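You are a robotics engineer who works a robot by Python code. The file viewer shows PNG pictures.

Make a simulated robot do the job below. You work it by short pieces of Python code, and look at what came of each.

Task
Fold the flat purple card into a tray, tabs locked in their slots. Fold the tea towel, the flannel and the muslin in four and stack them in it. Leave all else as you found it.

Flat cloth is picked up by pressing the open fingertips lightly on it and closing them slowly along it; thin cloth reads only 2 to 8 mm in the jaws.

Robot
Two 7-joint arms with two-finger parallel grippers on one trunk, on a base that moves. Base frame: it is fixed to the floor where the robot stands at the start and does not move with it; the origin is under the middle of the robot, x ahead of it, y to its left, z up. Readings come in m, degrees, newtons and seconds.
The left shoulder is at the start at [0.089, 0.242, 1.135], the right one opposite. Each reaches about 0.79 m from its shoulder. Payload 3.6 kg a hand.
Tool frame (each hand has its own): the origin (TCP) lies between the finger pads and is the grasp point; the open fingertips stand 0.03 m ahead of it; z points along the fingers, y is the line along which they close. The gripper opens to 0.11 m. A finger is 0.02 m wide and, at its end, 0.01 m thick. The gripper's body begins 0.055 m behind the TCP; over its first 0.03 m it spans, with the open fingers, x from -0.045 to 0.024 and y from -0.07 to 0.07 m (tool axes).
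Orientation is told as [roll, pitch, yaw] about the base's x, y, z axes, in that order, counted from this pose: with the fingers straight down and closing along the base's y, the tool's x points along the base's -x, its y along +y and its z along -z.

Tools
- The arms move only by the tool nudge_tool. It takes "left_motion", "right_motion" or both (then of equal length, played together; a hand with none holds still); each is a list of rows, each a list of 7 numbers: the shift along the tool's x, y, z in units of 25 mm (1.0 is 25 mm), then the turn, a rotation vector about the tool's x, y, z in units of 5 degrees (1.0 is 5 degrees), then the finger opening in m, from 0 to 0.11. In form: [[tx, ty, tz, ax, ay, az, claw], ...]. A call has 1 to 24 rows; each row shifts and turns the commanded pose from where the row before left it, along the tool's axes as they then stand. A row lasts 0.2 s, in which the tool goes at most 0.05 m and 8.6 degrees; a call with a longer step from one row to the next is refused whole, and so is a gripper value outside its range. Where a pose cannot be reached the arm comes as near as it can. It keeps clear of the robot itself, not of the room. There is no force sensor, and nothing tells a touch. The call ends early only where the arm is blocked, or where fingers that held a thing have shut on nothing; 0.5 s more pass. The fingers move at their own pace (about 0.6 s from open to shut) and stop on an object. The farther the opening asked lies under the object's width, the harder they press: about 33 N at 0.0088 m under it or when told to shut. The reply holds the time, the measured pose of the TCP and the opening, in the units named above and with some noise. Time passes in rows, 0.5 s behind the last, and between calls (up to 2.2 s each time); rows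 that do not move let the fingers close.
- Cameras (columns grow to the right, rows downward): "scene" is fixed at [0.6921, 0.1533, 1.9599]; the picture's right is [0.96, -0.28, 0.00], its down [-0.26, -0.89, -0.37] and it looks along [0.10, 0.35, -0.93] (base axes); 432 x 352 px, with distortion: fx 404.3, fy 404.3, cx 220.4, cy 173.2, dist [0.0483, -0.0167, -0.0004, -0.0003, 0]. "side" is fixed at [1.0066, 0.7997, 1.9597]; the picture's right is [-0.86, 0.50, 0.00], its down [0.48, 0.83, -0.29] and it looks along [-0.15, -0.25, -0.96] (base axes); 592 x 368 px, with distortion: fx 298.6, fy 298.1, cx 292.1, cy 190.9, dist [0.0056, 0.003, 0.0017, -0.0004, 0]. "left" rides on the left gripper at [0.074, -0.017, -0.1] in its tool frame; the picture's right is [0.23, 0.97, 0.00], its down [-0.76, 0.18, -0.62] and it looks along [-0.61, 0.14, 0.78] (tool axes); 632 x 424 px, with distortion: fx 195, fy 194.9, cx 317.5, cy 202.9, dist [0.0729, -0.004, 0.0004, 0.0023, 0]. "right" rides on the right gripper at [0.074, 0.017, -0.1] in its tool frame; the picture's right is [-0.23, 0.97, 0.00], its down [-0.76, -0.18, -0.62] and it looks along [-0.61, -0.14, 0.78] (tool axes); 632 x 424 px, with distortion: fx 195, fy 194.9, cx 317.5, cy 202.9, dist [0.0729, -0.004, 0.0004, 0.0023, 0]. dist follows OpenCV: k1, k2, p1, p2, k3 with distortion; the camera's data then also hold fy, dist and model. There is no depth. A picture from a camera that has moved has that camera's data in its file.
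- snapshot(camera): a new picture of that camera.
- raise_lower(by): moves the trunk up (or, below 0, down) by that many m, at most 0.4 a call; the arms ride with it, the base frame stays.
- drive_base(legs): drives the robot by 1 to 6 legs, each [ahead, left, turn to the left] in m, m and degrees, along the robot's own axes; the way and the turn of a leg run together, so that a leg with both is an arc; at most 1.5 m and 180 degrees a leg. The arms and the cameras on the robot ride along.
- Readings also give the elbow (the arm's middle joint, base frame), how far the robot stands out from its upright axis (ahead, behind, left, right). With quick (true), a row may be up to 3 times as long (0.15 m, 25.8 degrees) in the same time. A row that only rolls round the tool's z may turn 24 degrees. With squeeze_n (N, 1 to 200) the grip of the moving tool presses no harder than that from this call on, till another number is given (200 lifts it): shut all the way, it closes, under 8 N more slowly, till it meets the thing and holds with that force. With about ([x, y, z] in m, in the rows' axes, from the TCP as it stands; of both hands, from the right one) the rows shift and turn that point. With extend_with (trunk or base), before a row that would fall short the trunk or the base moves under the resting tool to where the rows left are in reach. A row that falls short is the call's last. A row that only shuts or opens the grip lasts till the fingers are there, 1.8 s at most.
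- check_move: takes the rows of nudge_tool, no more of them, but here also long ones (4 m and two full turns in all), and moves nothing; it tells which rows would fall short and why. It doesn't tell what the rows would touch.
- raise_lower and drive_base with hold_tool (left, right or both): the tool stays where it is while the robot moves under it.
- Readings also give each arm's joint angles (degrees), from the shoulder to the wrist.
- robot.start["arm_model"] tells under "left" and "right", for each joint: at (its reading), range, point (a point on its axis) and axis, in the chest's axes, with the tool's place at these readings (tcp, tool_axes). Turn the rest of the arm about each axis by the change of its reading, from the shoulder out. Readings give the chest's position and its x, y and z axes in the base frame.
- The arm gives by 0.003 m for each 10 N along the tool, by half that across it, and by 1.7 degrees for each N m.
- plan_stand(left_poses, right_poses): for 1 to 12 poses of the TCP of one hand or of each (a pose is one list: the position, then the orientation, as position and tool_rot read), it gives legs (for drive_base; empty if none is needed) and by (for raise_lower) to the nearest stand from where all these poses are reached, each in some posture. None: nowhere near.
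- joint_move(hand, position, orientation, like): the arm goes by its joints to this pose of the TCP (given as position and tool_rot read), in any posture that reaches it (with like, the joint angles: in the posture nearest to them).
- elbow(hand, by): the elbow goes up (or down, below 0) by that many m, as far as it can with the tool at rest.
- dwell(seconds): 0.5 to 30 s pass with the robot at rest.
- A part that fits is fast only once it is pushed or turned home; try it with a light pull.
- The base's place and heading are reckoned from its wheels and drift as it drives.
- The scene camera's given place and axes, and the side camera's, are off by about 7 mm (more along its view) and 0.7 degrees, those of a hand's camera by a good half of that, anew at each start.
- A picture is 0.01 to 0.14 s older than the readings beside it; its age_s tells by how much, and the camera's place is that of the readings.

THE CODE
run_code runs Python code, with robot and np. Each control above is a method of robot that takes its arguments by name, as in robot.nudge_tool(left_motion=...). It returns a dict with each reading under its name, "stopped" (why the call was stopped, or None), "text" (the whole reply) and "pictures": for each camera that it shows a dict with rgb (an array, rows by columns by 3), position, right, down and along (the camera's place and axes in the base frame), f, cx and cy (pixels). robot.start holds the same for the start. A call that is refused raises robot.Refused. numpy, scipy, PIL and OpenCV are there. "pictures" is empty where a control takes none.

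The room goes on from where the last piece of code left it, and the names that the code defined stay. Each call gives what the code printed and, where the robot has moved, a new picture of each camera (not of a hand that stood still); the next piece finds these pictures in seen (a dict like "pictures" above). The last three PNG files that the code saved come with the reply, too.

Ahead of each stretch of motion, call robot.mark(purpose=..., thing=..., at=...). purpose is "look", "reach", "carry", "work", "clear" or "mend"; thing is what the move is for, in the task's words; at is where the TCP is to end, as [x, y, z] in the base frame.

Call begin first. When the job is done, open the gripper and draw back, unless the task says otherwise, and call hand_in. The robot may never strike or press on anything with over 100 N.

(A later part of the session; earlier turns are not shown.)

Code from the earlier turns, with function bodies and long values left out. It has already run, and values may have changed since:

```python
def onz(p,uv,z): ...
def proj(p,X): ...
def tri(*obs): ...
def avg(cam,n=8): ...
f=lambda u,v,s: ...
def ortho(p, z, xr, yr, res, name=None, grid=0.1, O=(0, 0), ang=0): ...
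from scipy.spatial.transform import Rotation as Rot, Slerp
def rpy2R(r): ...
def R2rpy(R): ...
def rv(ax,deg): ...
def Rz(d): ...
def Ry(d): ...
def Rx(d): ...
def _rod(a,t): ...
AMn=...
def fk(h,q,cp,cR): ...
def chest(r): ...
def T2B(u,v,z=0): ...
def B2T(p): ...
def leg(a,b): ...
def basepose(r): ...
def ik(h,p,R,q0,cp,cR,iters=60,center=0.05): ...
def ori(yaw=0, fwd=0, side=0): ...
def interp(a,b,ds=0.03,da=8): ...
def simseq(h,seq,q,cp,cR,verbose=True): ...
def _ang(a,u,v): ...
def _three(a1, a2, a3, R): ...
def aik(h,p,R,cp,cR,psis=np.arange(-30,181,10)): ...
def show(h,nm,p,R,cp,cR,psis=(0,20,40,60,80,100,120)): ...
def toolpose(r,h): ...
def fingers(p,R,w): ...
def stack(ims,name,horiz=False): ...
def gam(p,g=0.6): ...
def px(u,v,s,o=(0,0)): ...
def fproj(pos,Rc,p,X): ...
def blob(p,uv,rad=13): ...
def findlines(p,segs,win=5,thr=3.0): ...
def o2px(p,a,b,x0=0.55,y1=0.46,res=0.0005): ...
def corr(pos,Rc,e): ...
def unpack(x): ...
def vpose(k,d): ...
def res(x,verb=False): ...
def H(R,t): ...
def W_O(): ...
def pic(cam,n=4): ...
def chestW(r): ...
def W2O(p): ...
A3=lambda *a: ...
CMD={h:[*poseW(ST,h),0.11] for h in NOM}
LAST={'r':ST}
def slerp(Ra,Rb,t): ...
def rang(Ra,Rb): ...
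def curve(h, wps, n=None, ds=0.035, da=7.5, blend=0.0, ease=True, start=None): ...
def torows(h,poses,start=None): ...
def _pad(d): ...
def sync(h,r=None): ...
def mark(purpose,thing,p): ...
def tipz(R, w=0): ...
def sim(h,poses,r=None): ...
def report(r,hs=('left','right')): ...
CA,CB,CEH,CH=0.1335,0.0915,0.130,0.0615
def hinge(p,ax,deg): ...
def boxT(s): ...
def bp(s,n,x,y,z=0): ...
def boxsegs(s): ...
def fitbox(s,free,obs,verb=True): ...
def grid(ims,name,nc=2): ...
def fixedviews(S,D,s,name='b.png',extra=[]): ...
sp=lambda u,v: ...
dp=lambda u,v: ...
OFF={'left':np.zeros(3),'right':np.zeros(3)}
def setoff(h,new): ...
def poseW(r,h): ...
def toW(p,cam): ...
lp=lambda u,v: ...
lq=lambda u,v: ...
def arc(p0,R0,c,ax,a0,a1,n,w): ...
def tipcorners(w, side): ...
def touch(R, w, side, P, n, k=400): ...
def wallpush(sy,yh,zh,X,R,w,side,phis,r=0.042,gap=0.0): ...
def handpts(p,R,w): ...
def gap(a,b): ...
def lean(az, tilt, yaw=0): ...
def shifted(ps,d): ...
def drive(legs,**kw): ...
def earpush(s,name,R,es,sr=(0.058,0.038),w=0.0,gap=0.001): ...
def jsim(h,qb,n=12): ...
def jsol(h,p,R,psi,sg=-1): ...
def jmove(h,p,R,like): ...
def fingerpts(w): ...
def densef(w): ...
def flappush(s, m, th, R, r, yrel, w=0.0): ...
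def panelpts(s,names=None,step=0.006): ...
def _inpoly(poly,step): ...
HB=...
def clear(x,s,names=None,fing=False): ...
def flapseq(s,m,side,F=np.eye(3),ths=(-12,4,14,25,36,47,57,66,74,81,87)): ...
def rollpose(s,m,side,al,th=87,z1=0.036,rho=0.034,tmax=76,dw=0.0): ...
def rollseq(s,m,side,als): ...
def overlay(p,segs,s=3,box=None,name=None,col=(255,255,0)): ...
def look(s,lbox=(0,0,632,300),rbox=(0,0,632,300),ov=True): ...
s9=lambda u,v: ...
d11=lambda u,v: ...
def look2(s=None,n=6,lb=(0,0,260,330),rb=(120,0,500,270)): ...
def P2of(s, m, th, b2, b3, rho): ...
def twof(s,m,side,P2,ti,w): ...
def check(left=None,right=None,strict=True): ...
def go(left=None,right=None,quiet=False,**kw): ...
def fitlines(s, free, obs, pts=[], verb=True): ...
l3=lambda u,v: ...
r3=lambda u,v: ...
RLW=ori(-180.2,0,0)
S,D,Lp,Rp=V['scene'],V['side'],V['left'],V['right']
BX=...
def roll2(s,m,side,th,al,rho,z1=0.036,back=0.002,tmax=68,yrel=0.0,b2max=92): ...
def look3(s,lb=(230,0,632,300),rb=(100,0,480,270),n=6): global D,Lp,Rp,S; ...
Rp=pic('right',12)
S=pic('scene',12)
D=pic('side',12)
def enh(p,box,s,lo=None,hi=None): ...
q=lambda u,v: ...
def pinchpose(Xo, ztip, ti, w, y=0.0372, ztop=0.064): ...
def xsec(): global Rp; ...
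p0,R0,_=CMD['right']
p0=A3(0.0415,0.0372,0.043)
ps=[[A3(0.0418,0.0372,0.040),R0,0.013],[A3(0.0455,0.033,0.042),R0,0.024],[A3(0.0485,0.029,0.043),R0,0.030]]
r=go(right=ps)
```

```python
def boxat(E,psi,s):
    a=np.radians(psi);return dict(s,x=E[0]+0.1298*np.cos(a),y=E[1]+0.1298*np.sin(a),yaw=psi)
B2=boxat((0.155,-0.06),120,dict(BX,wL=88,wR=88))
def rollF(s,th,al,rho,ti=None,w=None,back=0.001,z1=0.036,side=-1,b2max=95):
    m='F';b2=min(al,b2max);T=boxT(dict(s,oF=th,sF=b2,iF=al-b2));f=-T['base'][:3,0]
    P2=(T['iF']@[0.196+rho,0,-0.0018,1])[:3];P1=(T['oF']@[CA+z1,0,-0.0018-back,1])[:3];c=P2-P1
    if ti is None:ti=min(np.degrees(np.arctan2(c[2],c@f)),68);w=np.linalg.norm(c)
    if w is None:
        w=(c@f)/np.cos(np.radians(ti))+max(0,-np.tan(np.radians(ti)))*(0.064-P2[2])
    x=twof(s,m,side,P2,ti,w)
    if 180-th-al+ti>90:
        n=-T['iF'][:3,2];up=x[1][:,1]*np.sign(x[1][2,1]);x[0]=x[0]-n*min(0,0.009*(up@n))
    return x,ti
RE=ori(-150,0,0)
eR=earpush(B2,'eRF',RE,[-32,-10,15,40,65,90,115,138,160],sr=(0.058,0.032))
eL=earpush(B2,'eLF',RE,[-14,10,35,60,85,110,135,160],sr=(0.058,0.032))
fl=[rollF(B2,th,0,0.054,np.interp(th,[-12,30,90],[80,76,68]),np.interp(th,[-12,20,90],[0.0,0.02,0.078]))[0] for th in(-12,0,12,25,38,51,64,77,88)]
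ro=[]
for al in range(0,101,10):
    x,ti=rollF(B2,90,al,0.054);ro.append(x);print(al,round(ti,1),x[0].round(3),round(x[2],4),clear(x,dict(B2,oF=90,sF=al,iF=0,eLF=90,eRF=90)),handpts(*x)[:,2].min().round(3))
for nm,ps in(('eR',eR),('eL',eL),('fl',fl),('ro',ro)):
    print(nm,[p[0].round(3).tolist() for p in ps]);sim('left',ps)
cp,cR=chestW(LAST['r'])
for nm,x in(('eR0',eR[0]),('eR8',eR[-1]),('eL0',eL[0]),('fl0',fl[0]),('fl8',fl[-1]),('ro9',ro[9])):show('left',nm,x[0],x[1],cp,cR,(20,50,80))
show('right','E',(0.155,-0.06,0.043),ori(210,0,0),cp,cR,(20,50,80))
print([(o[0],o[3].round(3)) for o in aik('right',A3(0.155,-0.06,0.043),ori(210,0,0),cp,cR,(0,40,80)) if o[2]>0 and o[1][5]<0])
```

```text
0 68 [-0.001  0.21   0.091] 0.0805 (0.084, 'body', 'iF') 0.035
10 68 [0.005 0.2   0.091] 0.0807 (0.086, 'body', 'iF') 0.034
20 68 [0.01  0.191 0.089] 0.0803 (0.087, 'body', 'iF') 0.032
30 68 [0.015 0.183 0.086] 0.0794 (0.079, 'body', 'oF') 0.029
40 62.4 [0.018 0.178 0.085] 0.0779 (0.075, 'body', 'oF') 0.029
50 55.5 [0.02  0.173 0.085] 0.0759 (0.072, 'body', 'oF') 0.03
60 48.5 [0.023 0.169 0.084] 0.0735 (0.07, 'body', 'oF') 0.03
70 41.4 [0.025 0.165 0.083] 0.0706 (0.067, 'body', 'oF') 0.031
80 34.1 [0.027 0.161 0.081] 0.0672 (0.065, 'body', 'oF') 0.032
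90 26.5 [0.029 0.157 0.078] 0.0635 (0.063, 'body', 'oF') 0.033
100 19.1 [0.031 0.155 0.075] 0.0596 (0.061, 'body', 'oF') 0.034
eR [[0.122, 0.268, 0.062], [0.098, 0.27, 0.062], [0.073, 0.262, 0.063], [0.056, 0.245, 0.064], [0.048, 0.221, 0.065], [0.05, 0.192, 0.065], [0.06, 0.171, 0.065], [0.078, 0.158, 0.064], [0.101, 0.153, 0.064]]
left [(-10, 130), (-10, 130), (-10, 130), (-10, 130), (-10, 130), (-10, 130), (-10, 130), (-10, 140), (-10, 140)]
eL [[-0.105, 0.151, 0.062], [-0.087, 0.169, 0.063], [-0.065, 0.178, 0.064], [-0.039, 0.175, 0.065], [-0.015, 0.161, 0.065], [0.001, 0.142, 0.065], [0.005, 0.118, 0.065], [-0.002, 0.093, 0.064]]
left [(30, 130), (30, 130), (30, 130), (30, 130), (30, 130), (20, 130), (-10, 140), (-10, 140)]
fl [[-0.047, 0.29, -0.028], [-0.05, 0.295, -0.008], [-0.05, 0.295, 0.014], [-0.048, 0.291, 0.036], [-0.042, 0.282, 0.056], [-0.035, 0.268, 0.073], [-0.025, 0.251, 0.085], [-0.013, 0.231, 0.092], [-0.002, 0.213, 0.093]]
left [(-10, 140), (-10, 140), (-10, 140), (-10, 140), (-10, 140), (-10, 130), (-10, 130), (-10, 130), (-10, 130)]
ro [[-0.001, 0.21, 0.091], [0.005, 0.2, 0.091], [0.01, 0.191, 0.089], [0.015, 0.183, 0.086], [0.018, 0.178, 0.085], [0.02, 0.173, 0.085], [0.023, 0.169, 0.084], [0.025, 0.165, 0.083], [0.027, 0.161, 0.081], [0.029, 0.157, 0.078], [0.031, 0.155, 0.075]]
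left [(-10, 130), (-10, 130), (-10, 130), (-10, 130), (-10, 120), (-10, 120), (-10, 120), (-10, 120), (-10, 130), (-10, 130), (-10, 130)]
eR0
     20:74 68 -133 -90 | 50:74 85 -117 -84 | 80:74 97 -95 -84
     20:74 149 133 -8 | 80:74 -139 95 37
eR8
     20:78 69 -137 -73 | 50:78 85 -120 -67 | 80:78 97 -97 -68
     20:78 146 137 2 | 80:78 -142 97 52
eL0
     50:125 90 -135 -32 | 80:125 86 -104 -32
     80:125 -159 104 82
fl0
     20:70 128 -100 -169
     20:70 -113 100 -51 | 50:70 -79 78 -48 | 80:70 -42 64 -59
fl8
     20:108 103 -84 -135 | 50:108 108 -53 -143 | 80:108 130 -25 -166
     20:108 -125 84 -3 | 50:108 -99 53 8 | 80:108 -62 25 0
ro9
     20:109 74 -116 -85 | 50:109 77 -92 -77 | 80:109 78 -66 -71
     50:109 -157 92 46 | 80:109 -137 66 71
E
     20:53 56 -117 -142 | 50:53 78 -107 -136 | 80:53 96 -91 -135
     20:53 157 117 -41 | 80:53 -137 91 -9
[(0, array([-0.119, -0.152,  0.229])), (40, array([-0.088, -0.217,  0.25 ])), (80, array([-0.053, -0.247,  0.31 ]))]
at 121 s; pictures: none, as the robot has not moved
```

```python
B2=boxat((0.145,-0.05),118,dict(BX,wL=88,wR=88))
def flapF(s,th,rho,ti,w,daz):
    x,_=rollF(s,th,0,rho,ti,w);T=boxT(dict(s,oF=th,sF=0,iF=0));P2=(T['iF']@[0.196+rho,0,-0.0018,1])[:3]
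    Q=Rz(daz);x=[P2+Q@(x[0]-P2),Q@x[1],x[2]];n=-T['iF'][:3,2]
    C=np.array([(a,sg*(w/2+b),0.03) for a in(-.0093,.0093) for b in(0,.009) for sg in(1,-1)])@x[1].T+x[0]
    x[0]=x[0]-n*((C-P2)@n).min();return x
def flseq(s,rho=0.054):
    return [flapF(s,th,rho,np.interp(th,[-12,30,90],[76,73,68]),np.interp(th,[-12,20,88],[0.0,0.015,0.078]),np.interp(th,[-12,25,88],[32,24,0])) for th in(-12,0,12,25,38,51,64,77,88)]
fl=flseq(B2)
def tabclear(x):
    P=handpts(*x);d=np.maximum.reduce([0-P[:,0],P[:,1]-0.225,P[:,2]]);return d.min().round(3)
for x,th in zip(fl,(-12,0,12,25,38,51,64,77,88)):
    print(th,x[0].round(3),tabclear(x),clear(x,dict(B2,oF=max(th,0),eLF=90,eRF=90)),clear(x,dict(B2,oF=th,eLF=90,eRF=90),fing=True));show('left','',x[0],x[1],cp,cR,(0,20,40,60))
```

```text
-12 [-0.056  0.296 -0.027] 0.047 (0.033, 'body', 'iF') (-0.004, 'tip+1', 'iF')

     0:90 107 -77 -171 | 40:90 129 -42 170 | 60:90 156 -30 147
     0:90 -115 77 -34 | 20:90 -95 59 -29 | 40:90 -72 42 -31 | 60:90 -38 30 -48
0 [-0.058  0.301 -0.005] 0.051 (0.045, 'body', 'iF') (-0.003, 'tip+1', 'iF')

     0:96 106 -83 -163 | 20:96 112 -64 -169 | 60:96 144 -31 161
     0:96 -122 83 -31 | 20:96 -102 64 -24 | 40:96 -81 46 -23 | 60:96 -51 31 -35
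12 [-0.059  0.302  0.017] 0.05 (0.049, 'body', 'iF') (0.0, 'tip+1', 'iF')

     0:100 105 -88 -156 | 20:100 109 -69 -162 | 40:100 118 -50 -171
     0:100 -126 88 -29 | 20:100 -108 69 -20 | 40:100 -88 50 -17 | 60:100 -61 33 -24
25 [-0.057  0.299  0.038] 0.046 (0.055, 'body', 'iF') (0.002, 'tip+1', 'iF')

     0:105 105 -93 -150 | 20:105 108 -72 -155 | 40:105 114 -53 -163
     0:105 -130 93 -26 | 20:105 -112 72 -16 | 40:105 -93 53 -11 | 60:105 -70 34 -15
38 [-0.051  0.292  0.057] 0.043 (0.062, 'body', 'iF') (0.002, 'tip+1', 'iF')

     0:107 106 -99 -143 | 20:107 107 -78 -149 | 40:107 112 -58 -156 | 60:107 123 -39 -168
     0:107 -135 99 -25 | 20:107 -116 78 -13 | 40:107 -98 58 -7 | 60:107 -76 39 -8
51 [-0.042  0.28   0.073] 0.037 (0.07, 'body', 'iF') (0.003, 'tip+1', 'iF')

     0:109 106 -104 -138 | 20:109 107 -82 -143 | 40:109 111 -62 -150 | 60:109 120 -42 -161
     0:109 -138 104 -23 | 20:109 -119 82 -11 | 40:109 -101 62 -4 | 60:109 -81 42 -3
64 [-0.03   0.265  0.085] 0.041 (0.076, 'body', 'iF') (0.002, 'tip+1', 'iF')

     0:109 107 -107 -133 | 20:109 107 -85 -139 | 40:109 110 -64 -146 | 60:109 118 -45 -156
     0:109 -141 107 -22 | 20:109 -122 85 -9 | 40:109 -104 64 -1 | 60:109 -84 45 0
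77 [-0.016  0.246  0.092] 0.041 (0.081, 'body', 'iF') (0.002, 'tip+1', 'iF')

     0:108 106 -109 -130 | 20:108 107 -88 -136 | 40:108 110 -67 -143 | 60:108 117 -47 -152
     0:108 -144 109 -21 | 20:108 -124 88 -8 | 40:108 -106 67 0 | 60:108 -86 47 2
88 [-0.003  0.228  0.092] 0.036 (0.084, 'body', 'iF') (0.002, 'tip+1', 'iF')

     0:105 106 -110 -130 | 20:105 107 -89 -135 | 40:105 110 -68 -141 | 60:105 118 -49 -151
     0:105 -145 110 -22 | 20:105 -125 89 -8 | 40:105 -106 68 0 | 60:105 -87 49 3
at 121 s; pictures: none, as the robot has not moved
```

```python
for side,daz,ti in((-1,-25,72),(-1,0,68),(1,0,78),(1,20,78)):
    x,_=rollF(B2,-12,0,0.054,ti,0.0,side=side);P=x[0]+x[1][:,2]*0.03;Q=Rz(daz);show('left',str((side,daz,ti)),P+Q@(x[0]-P),Q@x[1],cp,cR,(0,20,40,60,80))
for side in(-1,1):
    x,_=rollF(B2,90,160,0.054,-3,side=side);show('left','end %d'%side,x[0],x[1],cp,cR,(0,20,40,60,80))
    x,_=rollF(B2,90,20,0.054,side=side);show('left','a20 %d'%side,x[0],x[1],cp,cR,(0,20,40,60,80))
print([ (o[0],o[1].round()) for o in aik('left',CMD['left'][0]-OFF['left'],CMD['left'][1],cp,cR,(20,30,40,50,60)) if o[2]>0 and o[1][5]<0])
```

```text
(-1, -25, 72)
     0:52 124 -147 -149 | 20:52 130 -130 -159 | 40:52 139 -116 -168
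     20:52 -144 130 -74 | 40:52 -118 116 -65 | 60:52 -94 104 -62 | 80:52 -71 94 -63
(-1, 0, 68)
     0:79 110 -118 -152 | 20:79 115 -100 -159 | 40:79 124 -83 -166 | 80:79 153 -54 168
     0:79 -150 118 -53 | 20:79 -125 100 -40 | 40:79 -103 83 -34 | 60:79 -81 67 -33 | 80:79 -55 54 -40
(1, 0, 78)
     0:68 120 -121 21 | 20:68 127 -104 13 | 40:68 137 -89 4 | 60:68 151 -76 -6
     0:68 -143 121 117 | 20:68 -118 104 127 | 40:68 -94 89 131 | 60:68 -71 76 129 | 80:68 -47 67 122
(1, 20, 78)
     0:82 113 -95 13 | 20:82 121 -78 6 | 40:82 132 -62 -4 | 60:82 151 -49 -19
     0:82 -124 95 135 | 20:82 -103 78 141 | 40:82 -80 62 142 | 60:82 -54 49 135 | 80:82 -22 41 117
end -1
     0:96 63 -156 -74 | 20:96 79 -151 -61 | 40:96 86 -137 -57 | 60:96 90 -120 -57 | 80:96 94 -102 -57
     0:96 108 156 -29 | 20:96 132 151 -8 | 40:96 161 137 17 | 80:96 -149 102 58
a20 -1
     0:105 101 -105 -131 | 20:105 103 -84 -135 | 40:105 107 -64 -141 | 60:105 114 -44 -149 | 80:105 132 -27 -167
     0:105 -144 105 -18 | 20:105 -125 84 -4 | 40:105 -107 64 4 | 60:105 -88 44 7 | 80:105 -61 27 -1
end 1
     0:96 63 -156 105 | 20:96 79 -151 118 | 40:96 86 -137 122 | 60:96 90 -120 122 | 80:96 94 -102 122
     0:96 108 156 150 | 20:96 132 151 171 | 40:96 161 137 -162 | 80:96 -149 102 -121
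a20 1
     0:105 101 -105 48 | 20:105 103 -84 44 | 40:105 107 -64 38 | 60:105 114 -44 30 | 80:105 132 -27 12
     0:105 -144 105 161
[(20, array([  55.,   -6.,  -28.,   45.,   54., -113., -122.])), (30, array([  57.,   -3.,  -37.,   45.,   62., -111., -119.])), (40, array([  60.,   -0.,  -46.,   45.,   70., -108., -117.])), (50, array([  62.,    2.,  -56.,   45.,   77., -104., -116.])), (60, array([  66.,    4.,  -65.,   45.,   84., -100., -115.]))]
at 121 s; pictures: none, as the robot has not moved
```

```python
R0=lean(0,0,89.8);pE=A3(0.0412,0.027,0.043)
mark('reach','purple card: locked end wall',pE)
r=go(right=[[A3(0.0425,0.0275,0.043),R0,0.024],[pE,R0,0.0],[pE,R0,0.0]],squeeze_n=35);report(r)
# plan of the turn
E2=A3(0.145,-0.05,0.043);PSI=118
def RR(psi,pitch=0):return Rz(psi)@Ry(-pitch)@R0
wr=[(pE+A3(0,0,0.07),RR(2,1.5),0),(A3(0.05,0.02,0.175),RR(10,3),0),(A3(0.09,-0.02,0.18),RR(60,3),0),(A3(0.135,-0.045,0.175),RR(110,3),0),(A3(0.145,-0.05,0.11),RR(PSI,1.5),0),(A3(0.145,-0.05,0.055),RR(PSI,0),0)]
pr=curve('right',wr,ds=0.042,da=8,blend=0.8)+[[A3(0.145,-0.05,0.045),RR(PSI),0],[A3(0.145,-0.05,0.0405),RR(PSI),0]]
print(len(pr))
Tg=np.linalg.inv(H(R0,pE))@boxT(BX)['base']
def heldbox(x,s):
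    B=H(x[1],x[0])@Tg;e=Rot.from_matrix(B[:3,:3]).as_euler('ZYX',degrees=True);return dict(s,x=B[0,3],y=B[1,3],z=B[2,3],yaw=e[0],pitch=e[1],roll=e[2])
for x in pr:
    s=heldbox(x,BX);P=np.vstack(boxsegs(s));oc=P[(P[:,0]>0.175)&(P[:,1]>0.215)]
    print(x[0].round(3),round(s['yaw']),'over counter z',oc[:,2].min().round(3) if len(oc) else None,'minY',P[:,1].min().round(3))
```

```text
r p [0.0417 0.0278 0.0429] err mm [ 0.5  0.8 -0.1] rot [0.2 0.5 0. ] w 0.0087 q [  34   -9  -38   78   61 -134    2]
 l p [0.1682 0.1155 0.0413] err mm [ 0.2 -0.1 -0.7] rot [-0.2  0.1  0.1] w 0.0024 q [  59    0  -45   46   69 -108 -117]
 r p [0.0417 0.0278 0.0429] err mm [ 0.5  0.8 -0.1] rot [0.2 0.5 0. ] w 0.0087 q [  34   -9  -38   78   61 -134    2]
22
[0.041 0.027 0.063] 0 over counter z None minY -0.093
[0.042 0.026 0.104] 2 over counter z None minY -0.083
[0.046 0.023 0.145] 6 over counter z None minY -0.07
[0.052 0.018 0.17 ] 12 over counter z None minY -0.074
[0.058 0.012 0.176] 20 over counter z 0.155 minY -0.077
[0.064 0.006 0.177] 27 over counter z 0.152 minY -0.079
[ 0.07  -0.     0.178] 35 over counter z 0.149 minY -0.079
[ 0.077 -0.007  0.178] 43 over counter z 0.15 minY -0.078
[ 0.083 -0.013  0.179] 51 over counter z 0.15 minY -0.075
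[ 0.089 -0.019  0.18 ] 59 over counter z 0.151 minY -0.071
[ 0.096 -0.023  0.179] 66 over counter z 0.154 minY -0.065
[ 0.103 -0.027  0.179] 74 over counter z 0.154 minY -0.057
[ 0.11  -0.031  0.178] 82 over counter z 0.149 minY -0.049
[ 0.117 -0.035  0.177] 90 over counter z 0.148 minY -0.04
[ 0.124 -0.039  0.176] 98 over counter z 0.148 minY -0.056
[ 0.131 -0.043  0.174] 105 over counter z None minY -0.072
[ 0.138 -0.046  0.154] 112 over counter z None minY -0.085
[ 0.143 -0.049  0.116] 116 over counter z None minY -0.094
[ 0.145 -0.05   0.075] 118 over counter z None minY -0.096
[ 0.145 -0.05   0.055] 118 over counter z None minY -0.096
[ 0.145 -0.05   0.045] 118 over counter z None minY -0.096
[ 0.145 -0.05   0.04 ] 118 over counter z None minY -0.096
at 122 s; pictures: scene, right, side
```

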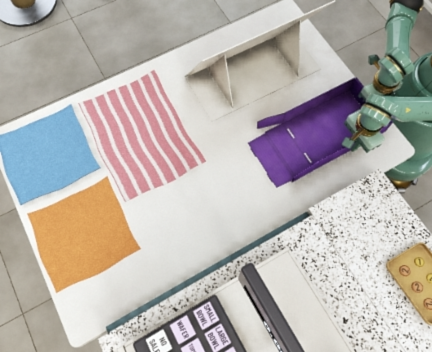

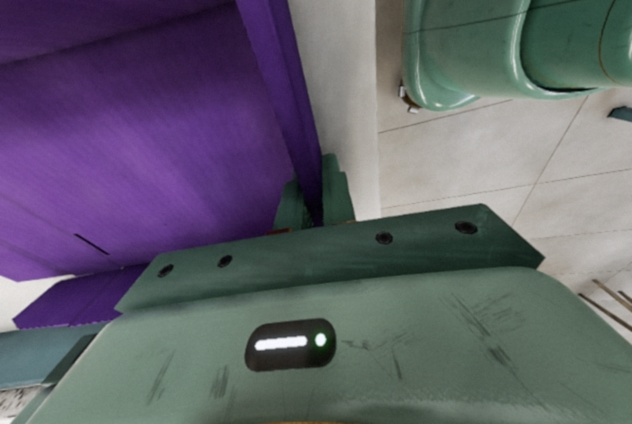

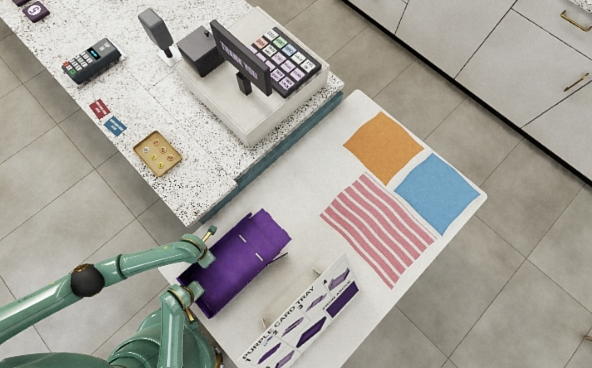

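```python
pl0=CMD['left'][0].copy()
mark('clear','purple card: side wall',pl0+A3(0,0.004,0.09))
r=go(left=[[pl0,RLW,0.024],[pl0+A3(0,0.001,0.04),RLW,0.024],[pl0+A3(0,0.004,0.085),RLW,0.024]])
B2=heldbox([A3(0.145,-0.05,0.043),RR(PSI),0],dict(BX,wL=88,wR=88));print(B2)
eR0=earpush(B2,'eRF',ori(-105),[-32],sr=(0.058,0.032))[0]
n=len(pr);zs=np.interp(np.arange(n),[0,1,2,3,4,15,16,17,18,19,20,21],[0.165,0.21,0.25,0.28,0.285,0.285,0.265,0.225,0.185,0.15,0.125,0.115])
pl=[]
for i in range(n):
    t=(i+1)/n;t2=np.clip((i+1)/16,0,1);t2=t2*t2*(3-2*t2);p=CMD['left'][0]*(1-t2)+eR0[0]*t2;p[2]=zs[i];pl.append([p,ori(-180+75*t),0.024 if i<3 else 0.0])
for a,b in zip(pl,pr):print(a[0].round(3),clear(a,heldbox(b,BX),fing=True),round(gap(a,b),3))
check(left=pl,right=pr)
look3(BX)
```

```text
l p [0.1686 0.1203 0.1266] err mm [ 0.6  0.7 -0.4] rot [-0.2 -0.2  0. ] w 0.0243 q [  62    2  -40   59   81 -130 -102]
{'x': np.float64(0.08476894922467848), 'y': np.float64(0.06498217480331744), 'z': np.float64(0.0010000000000000009), 'yaw': np.float64(117.7), 'wL': 88, 'eLN': 90, 'wR': 88, 'eRN': 90, 'eRF': -18.958439976031613, 'oN': 90, 'sN': 90, 'iN': 90, 'pitch': np.float64(0.0), 'roll': np.float64(0.0)}
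[0.167 0.121 0.165] (0.052, 'tip+1', 'wL') 0.068
[0.166 0.127 0.21 ] (0.053, 'tip+1', 'wL') 0.073
[0.164 0.135 0.25 ] (0.05, 'tip+1', 'wL') 0.075
[0.161 0.145 0.28 ] (0.053, 'tip+1', 'wL') 0.08
[0.158 0.157 0.285] (0.052, 'tip+1', 'wL') 0.085
[0.154 0.171 0.285] (0.05, 'tip+1', 'wL') 0.092
[0.15  0.185 0.285] (0.049, 'tip+1', 'wL') 0.103
[0.146 0.2   0.285] (0.047, 'tip+1', 'wL') 0.116
[0.141 0.215 0.285] (0.045, 'tip-1', 'wL') 0.132
[0.137 0.23  0.285] (0.043, 'tip-1', 'wL') 0.149
[0.134 0.244 0.285] (0.043, 'tip-1', 'wL') 0.166
[0.13  0.256 0.285] (0.055, 'tip-1', 'eLF') 0.182
[0.127 0.266 0.285] (0.073, 'tip-1', 'eLF') 0.197
[0.125 0.274 0.285] (0.098, 'tip-1', 'eLF') 0.207
[0.124 0.279 0.285] (0.075, 'tip+1', 'eRF') 0.215
[0.123 0.281 0.285] (0.057, 'tip+1', 'eRF') 0.221
[0.123 0.281 0.265] (0.054, 'tip+1', 'eRF') 0.219
[0.123 0.281 0.225] (0.058, 'tip-1', 'eRF') 0.216
[0.123 0.281 0.185] (0.065, 'tip-1', 'eRF') 0.214
[0.123 0.281 0.15 ] (0.054, 'tip-1', 'eRF') 0.213
[0.123 0.281 0.125] (0.04, 'tip-1', 'eRF') 0.214
[0.123 0.281 0.115] (0.035, 'tip-1', 'eRF') 0.216
check 22 every row is in reach
at 123 s; pictures: scene, left, side, b.png, d.png
```

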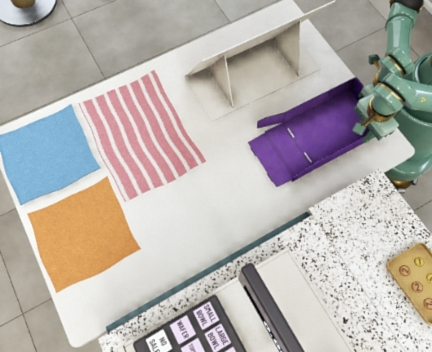

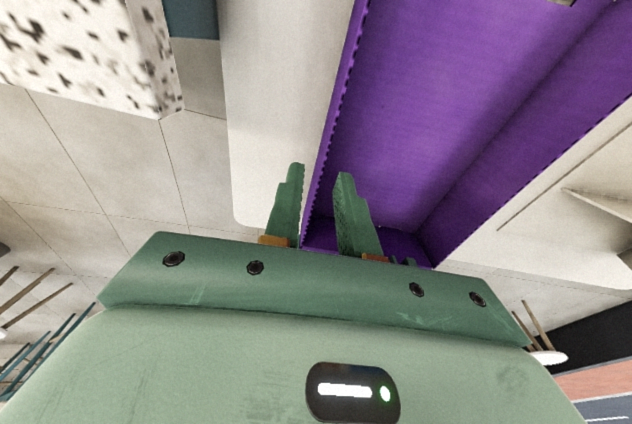

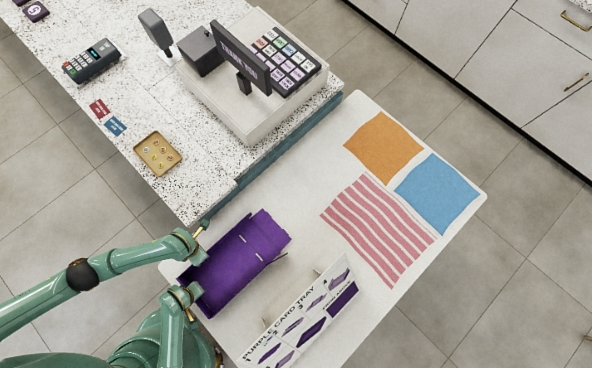

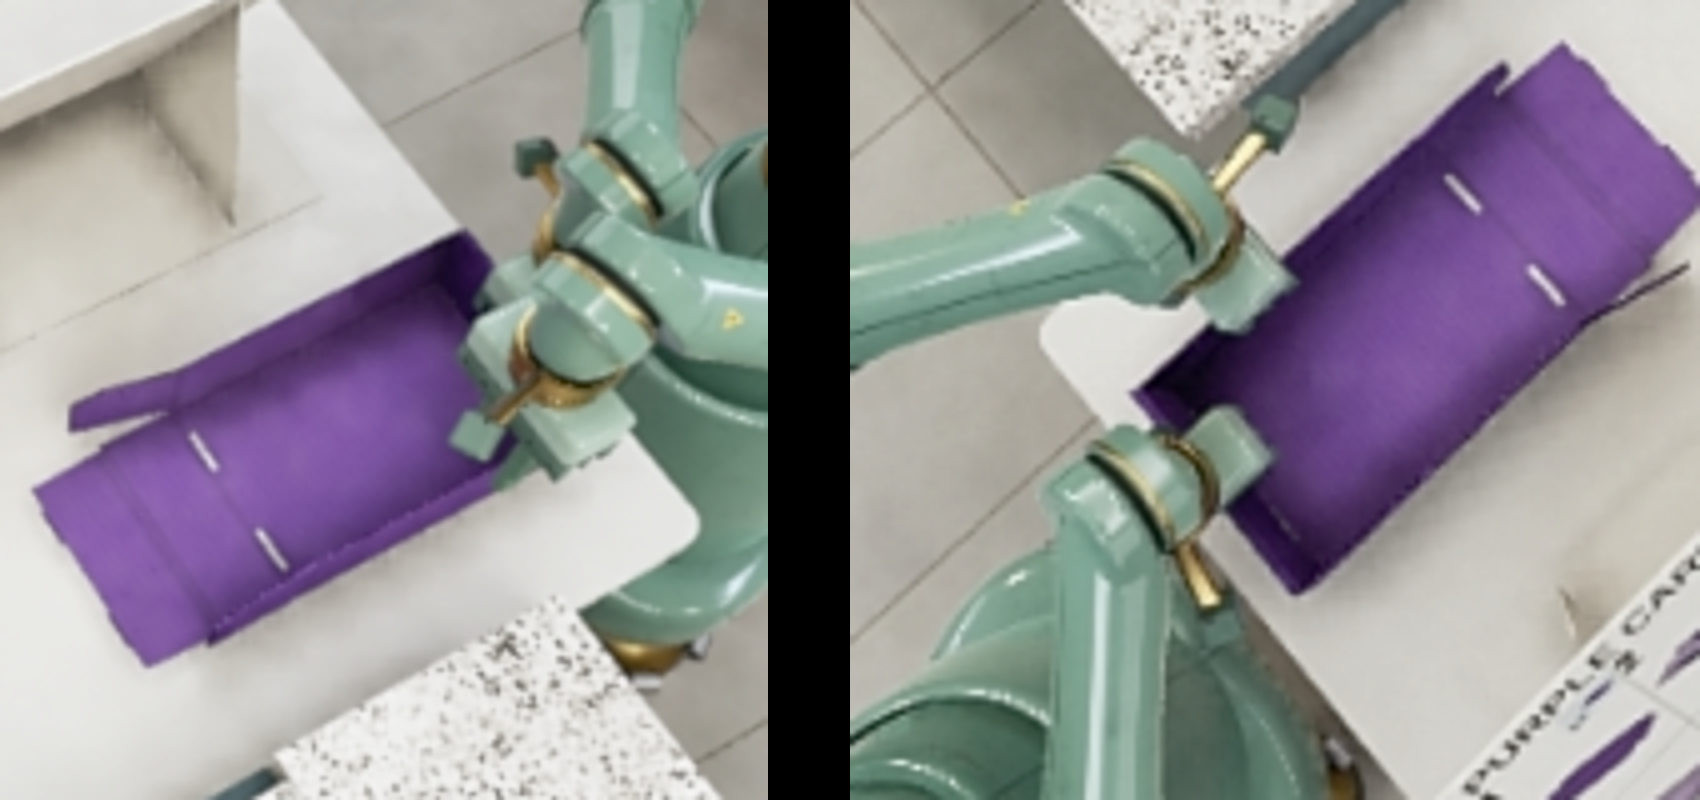

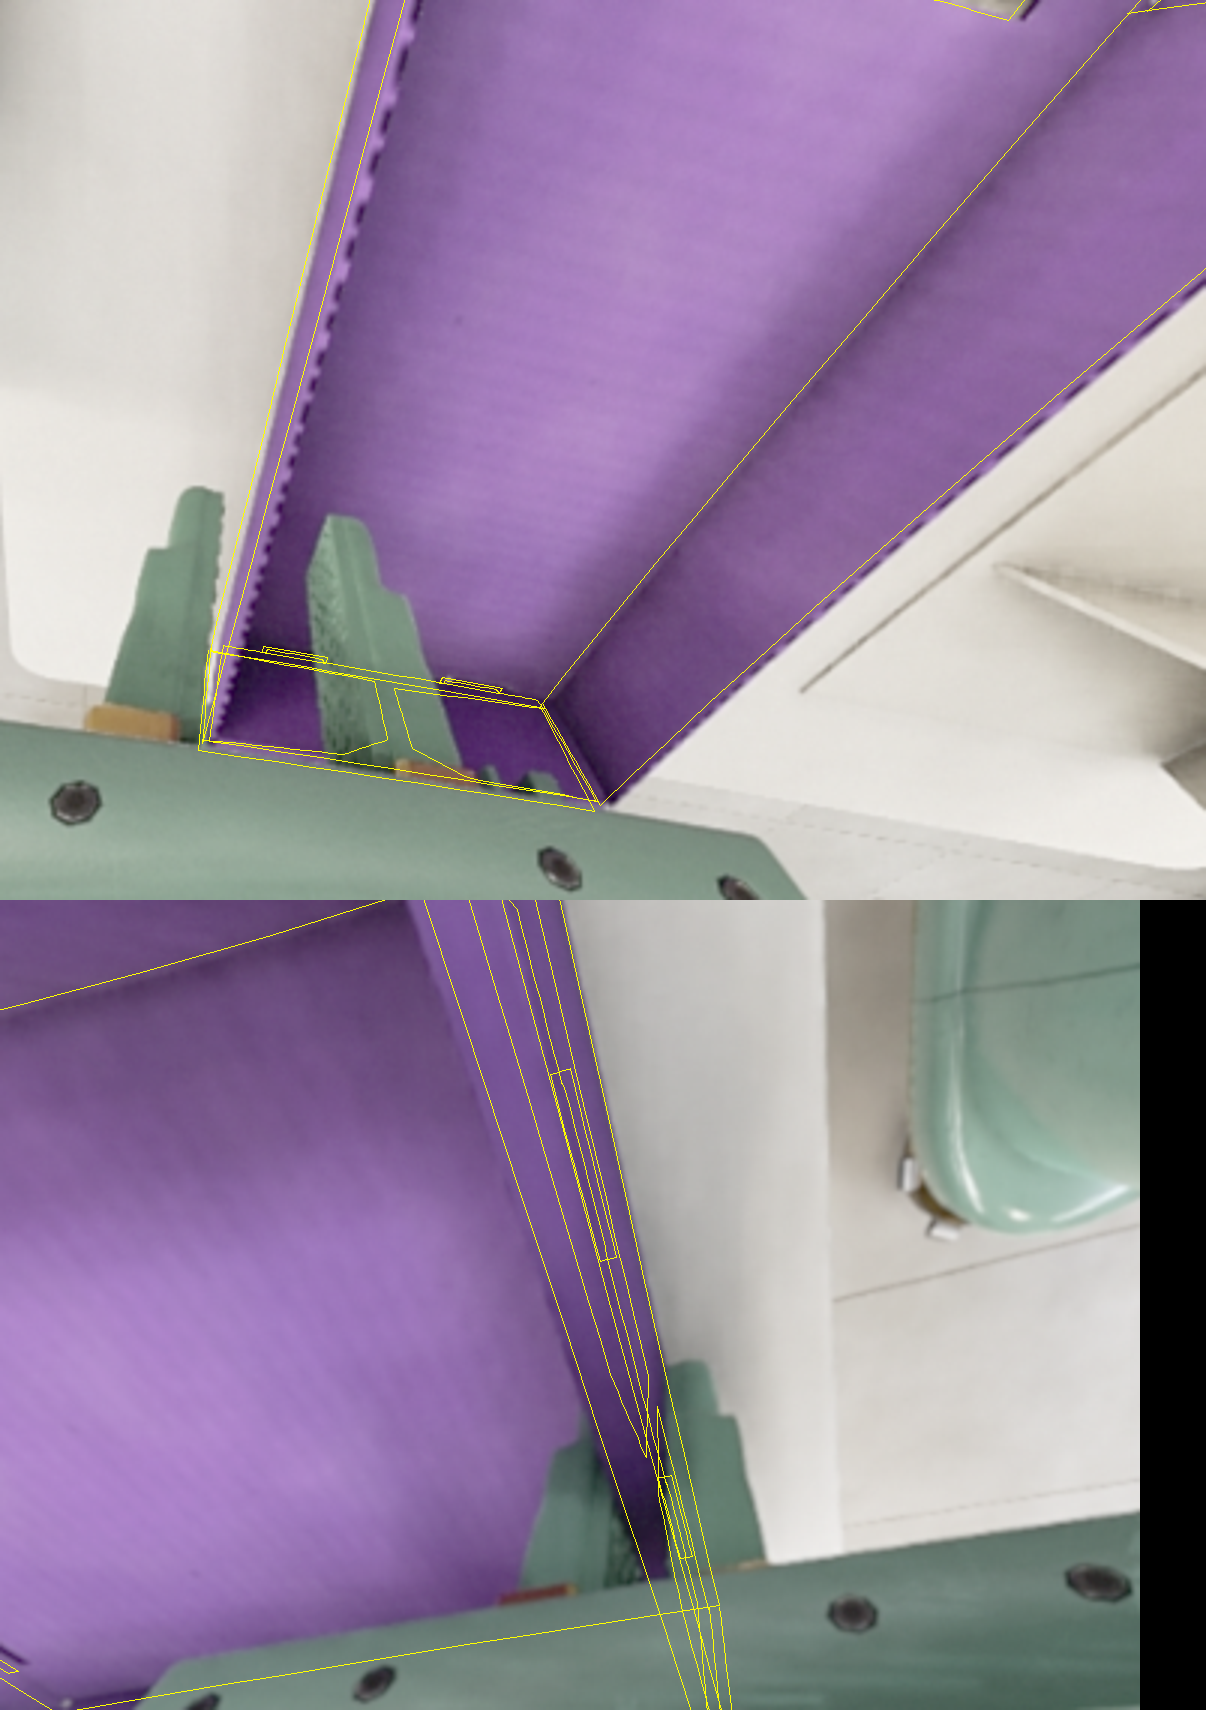

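```python
mark('carry','purple card: turn its open end to the left hand',pr[-1][0])
r=go(left=pl,right=pr)
BX=dict(B2);look3(BX);fixedviews(S,D,BX)
```

```text
l p [0.1236 0.2811 0.1149] err mm [ 0.3  0.1 -0.1] rot [ 0.1 -0.  -0.1] w 0.0000 q [  64   36  -61   80  102 -115  -32]
 r p [ 0.1448 -0.0488  0.0432] err mm [-0.2  1.2  2.7] rot [-0.3  0.5 -0.2] w 0.0087 q [  54    2  -46   57   71 -114 -132]
at 129 s; pictures: scene, right, left, side, d.png, b.png
```

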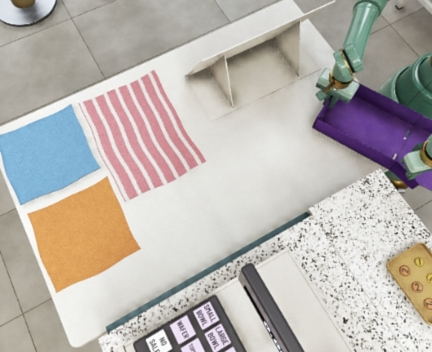

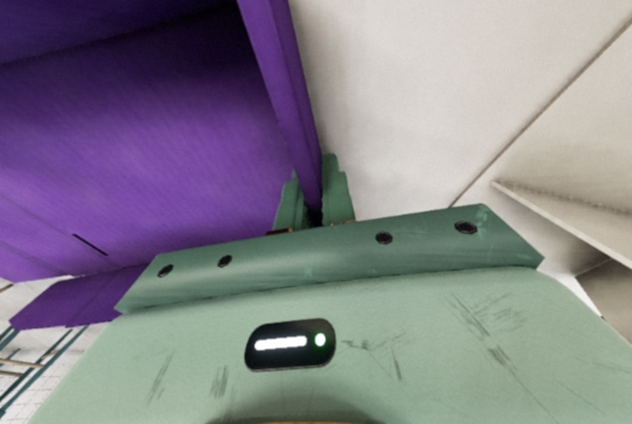

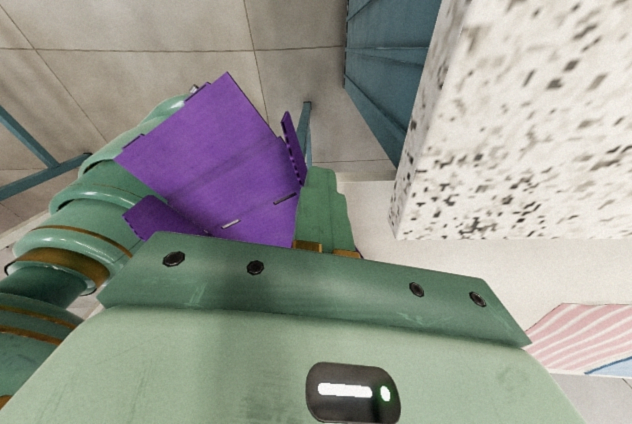

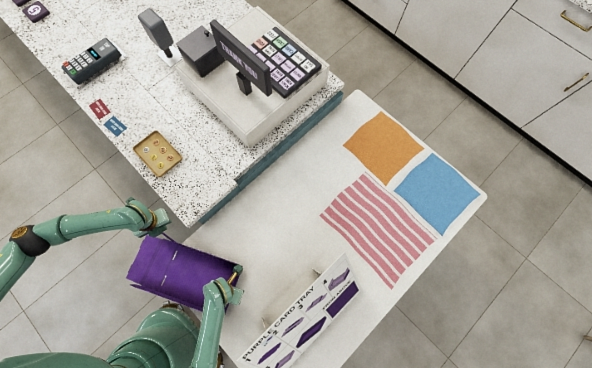

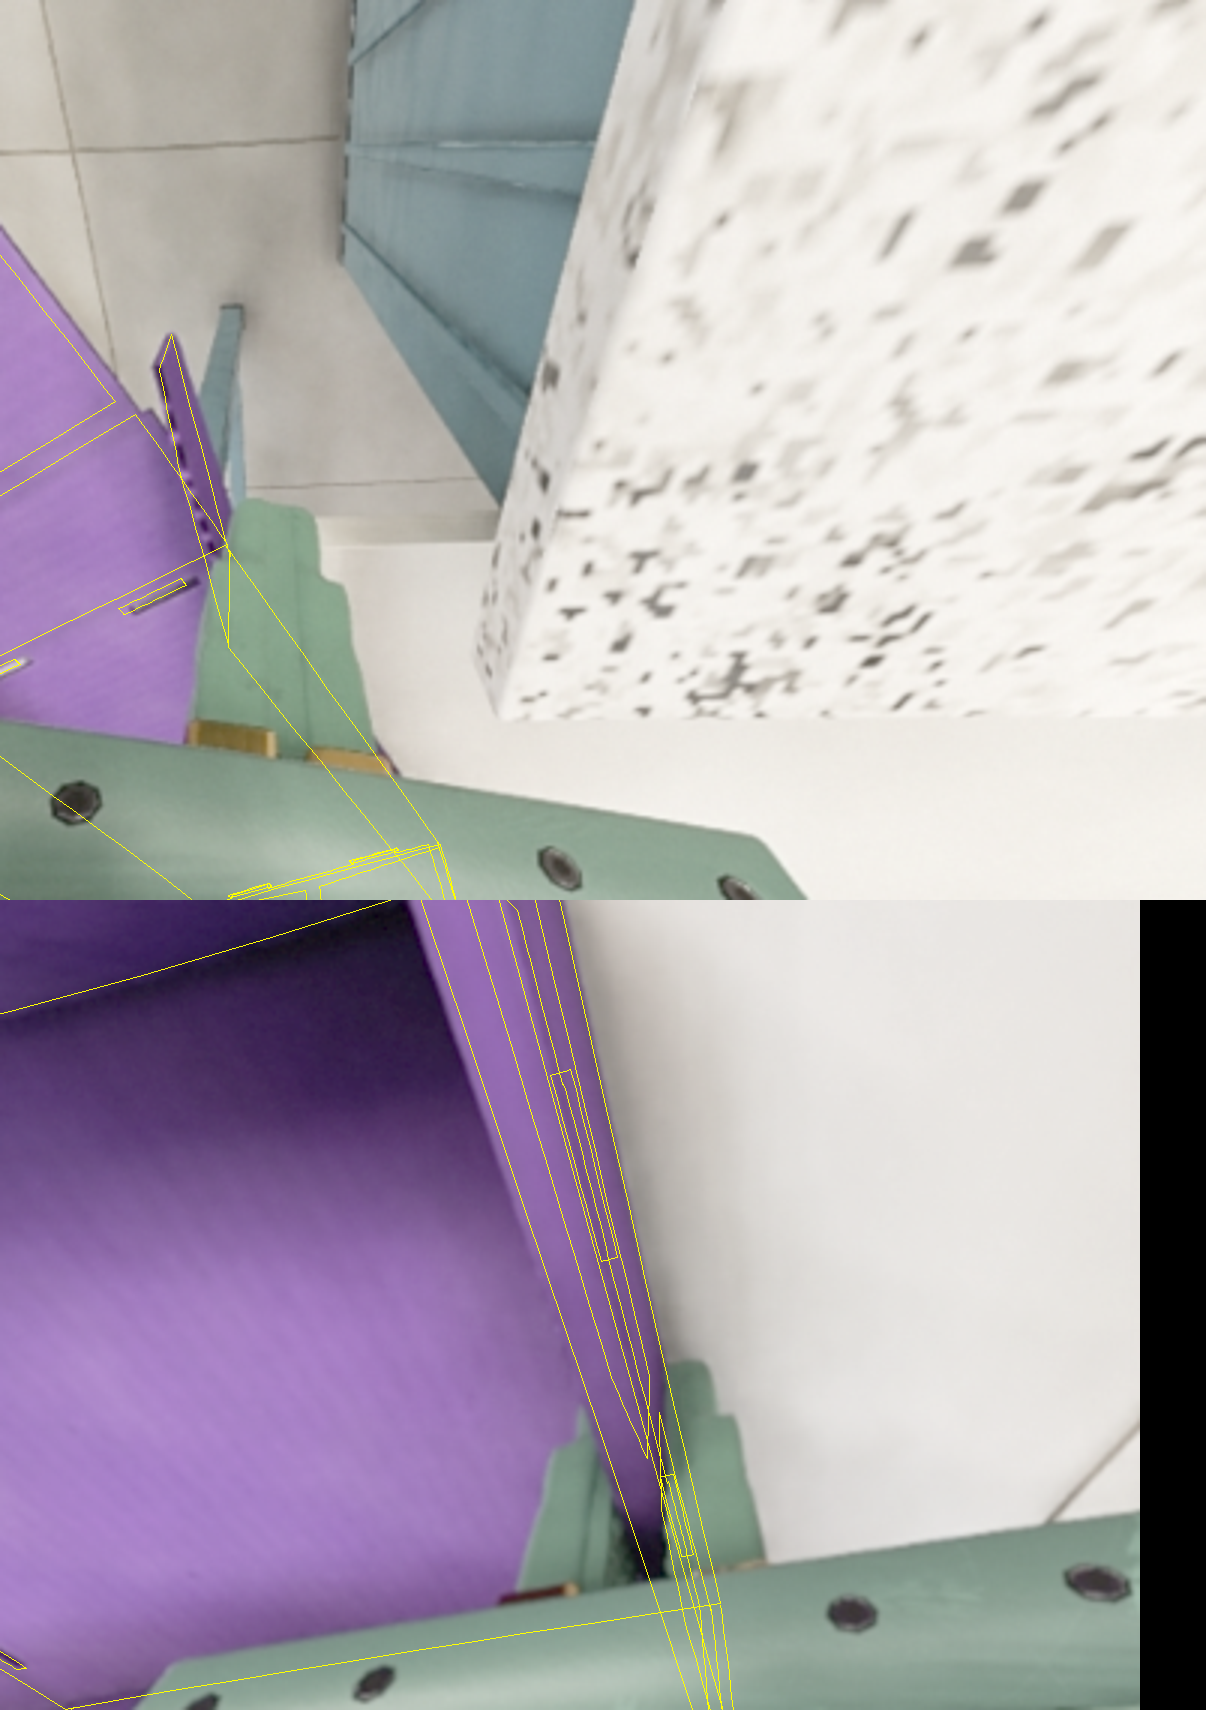

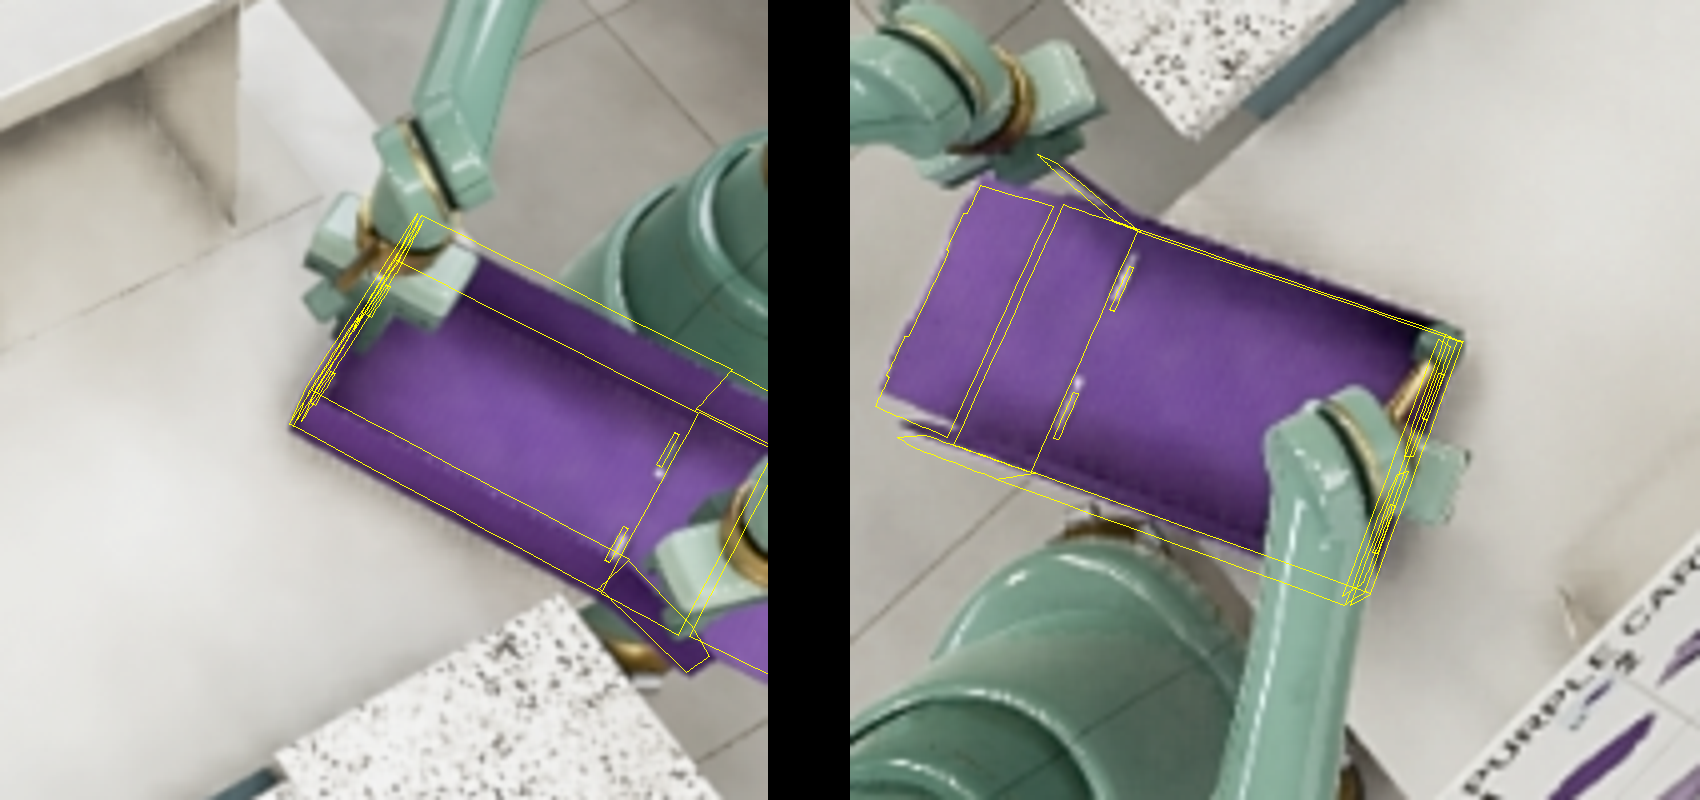

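```python
overlay(gam(Lp,0.7),boxsegs(BX),7,(100,55,340,260),'c.png')
```

```text
at 129 s; pictures: c.png
```

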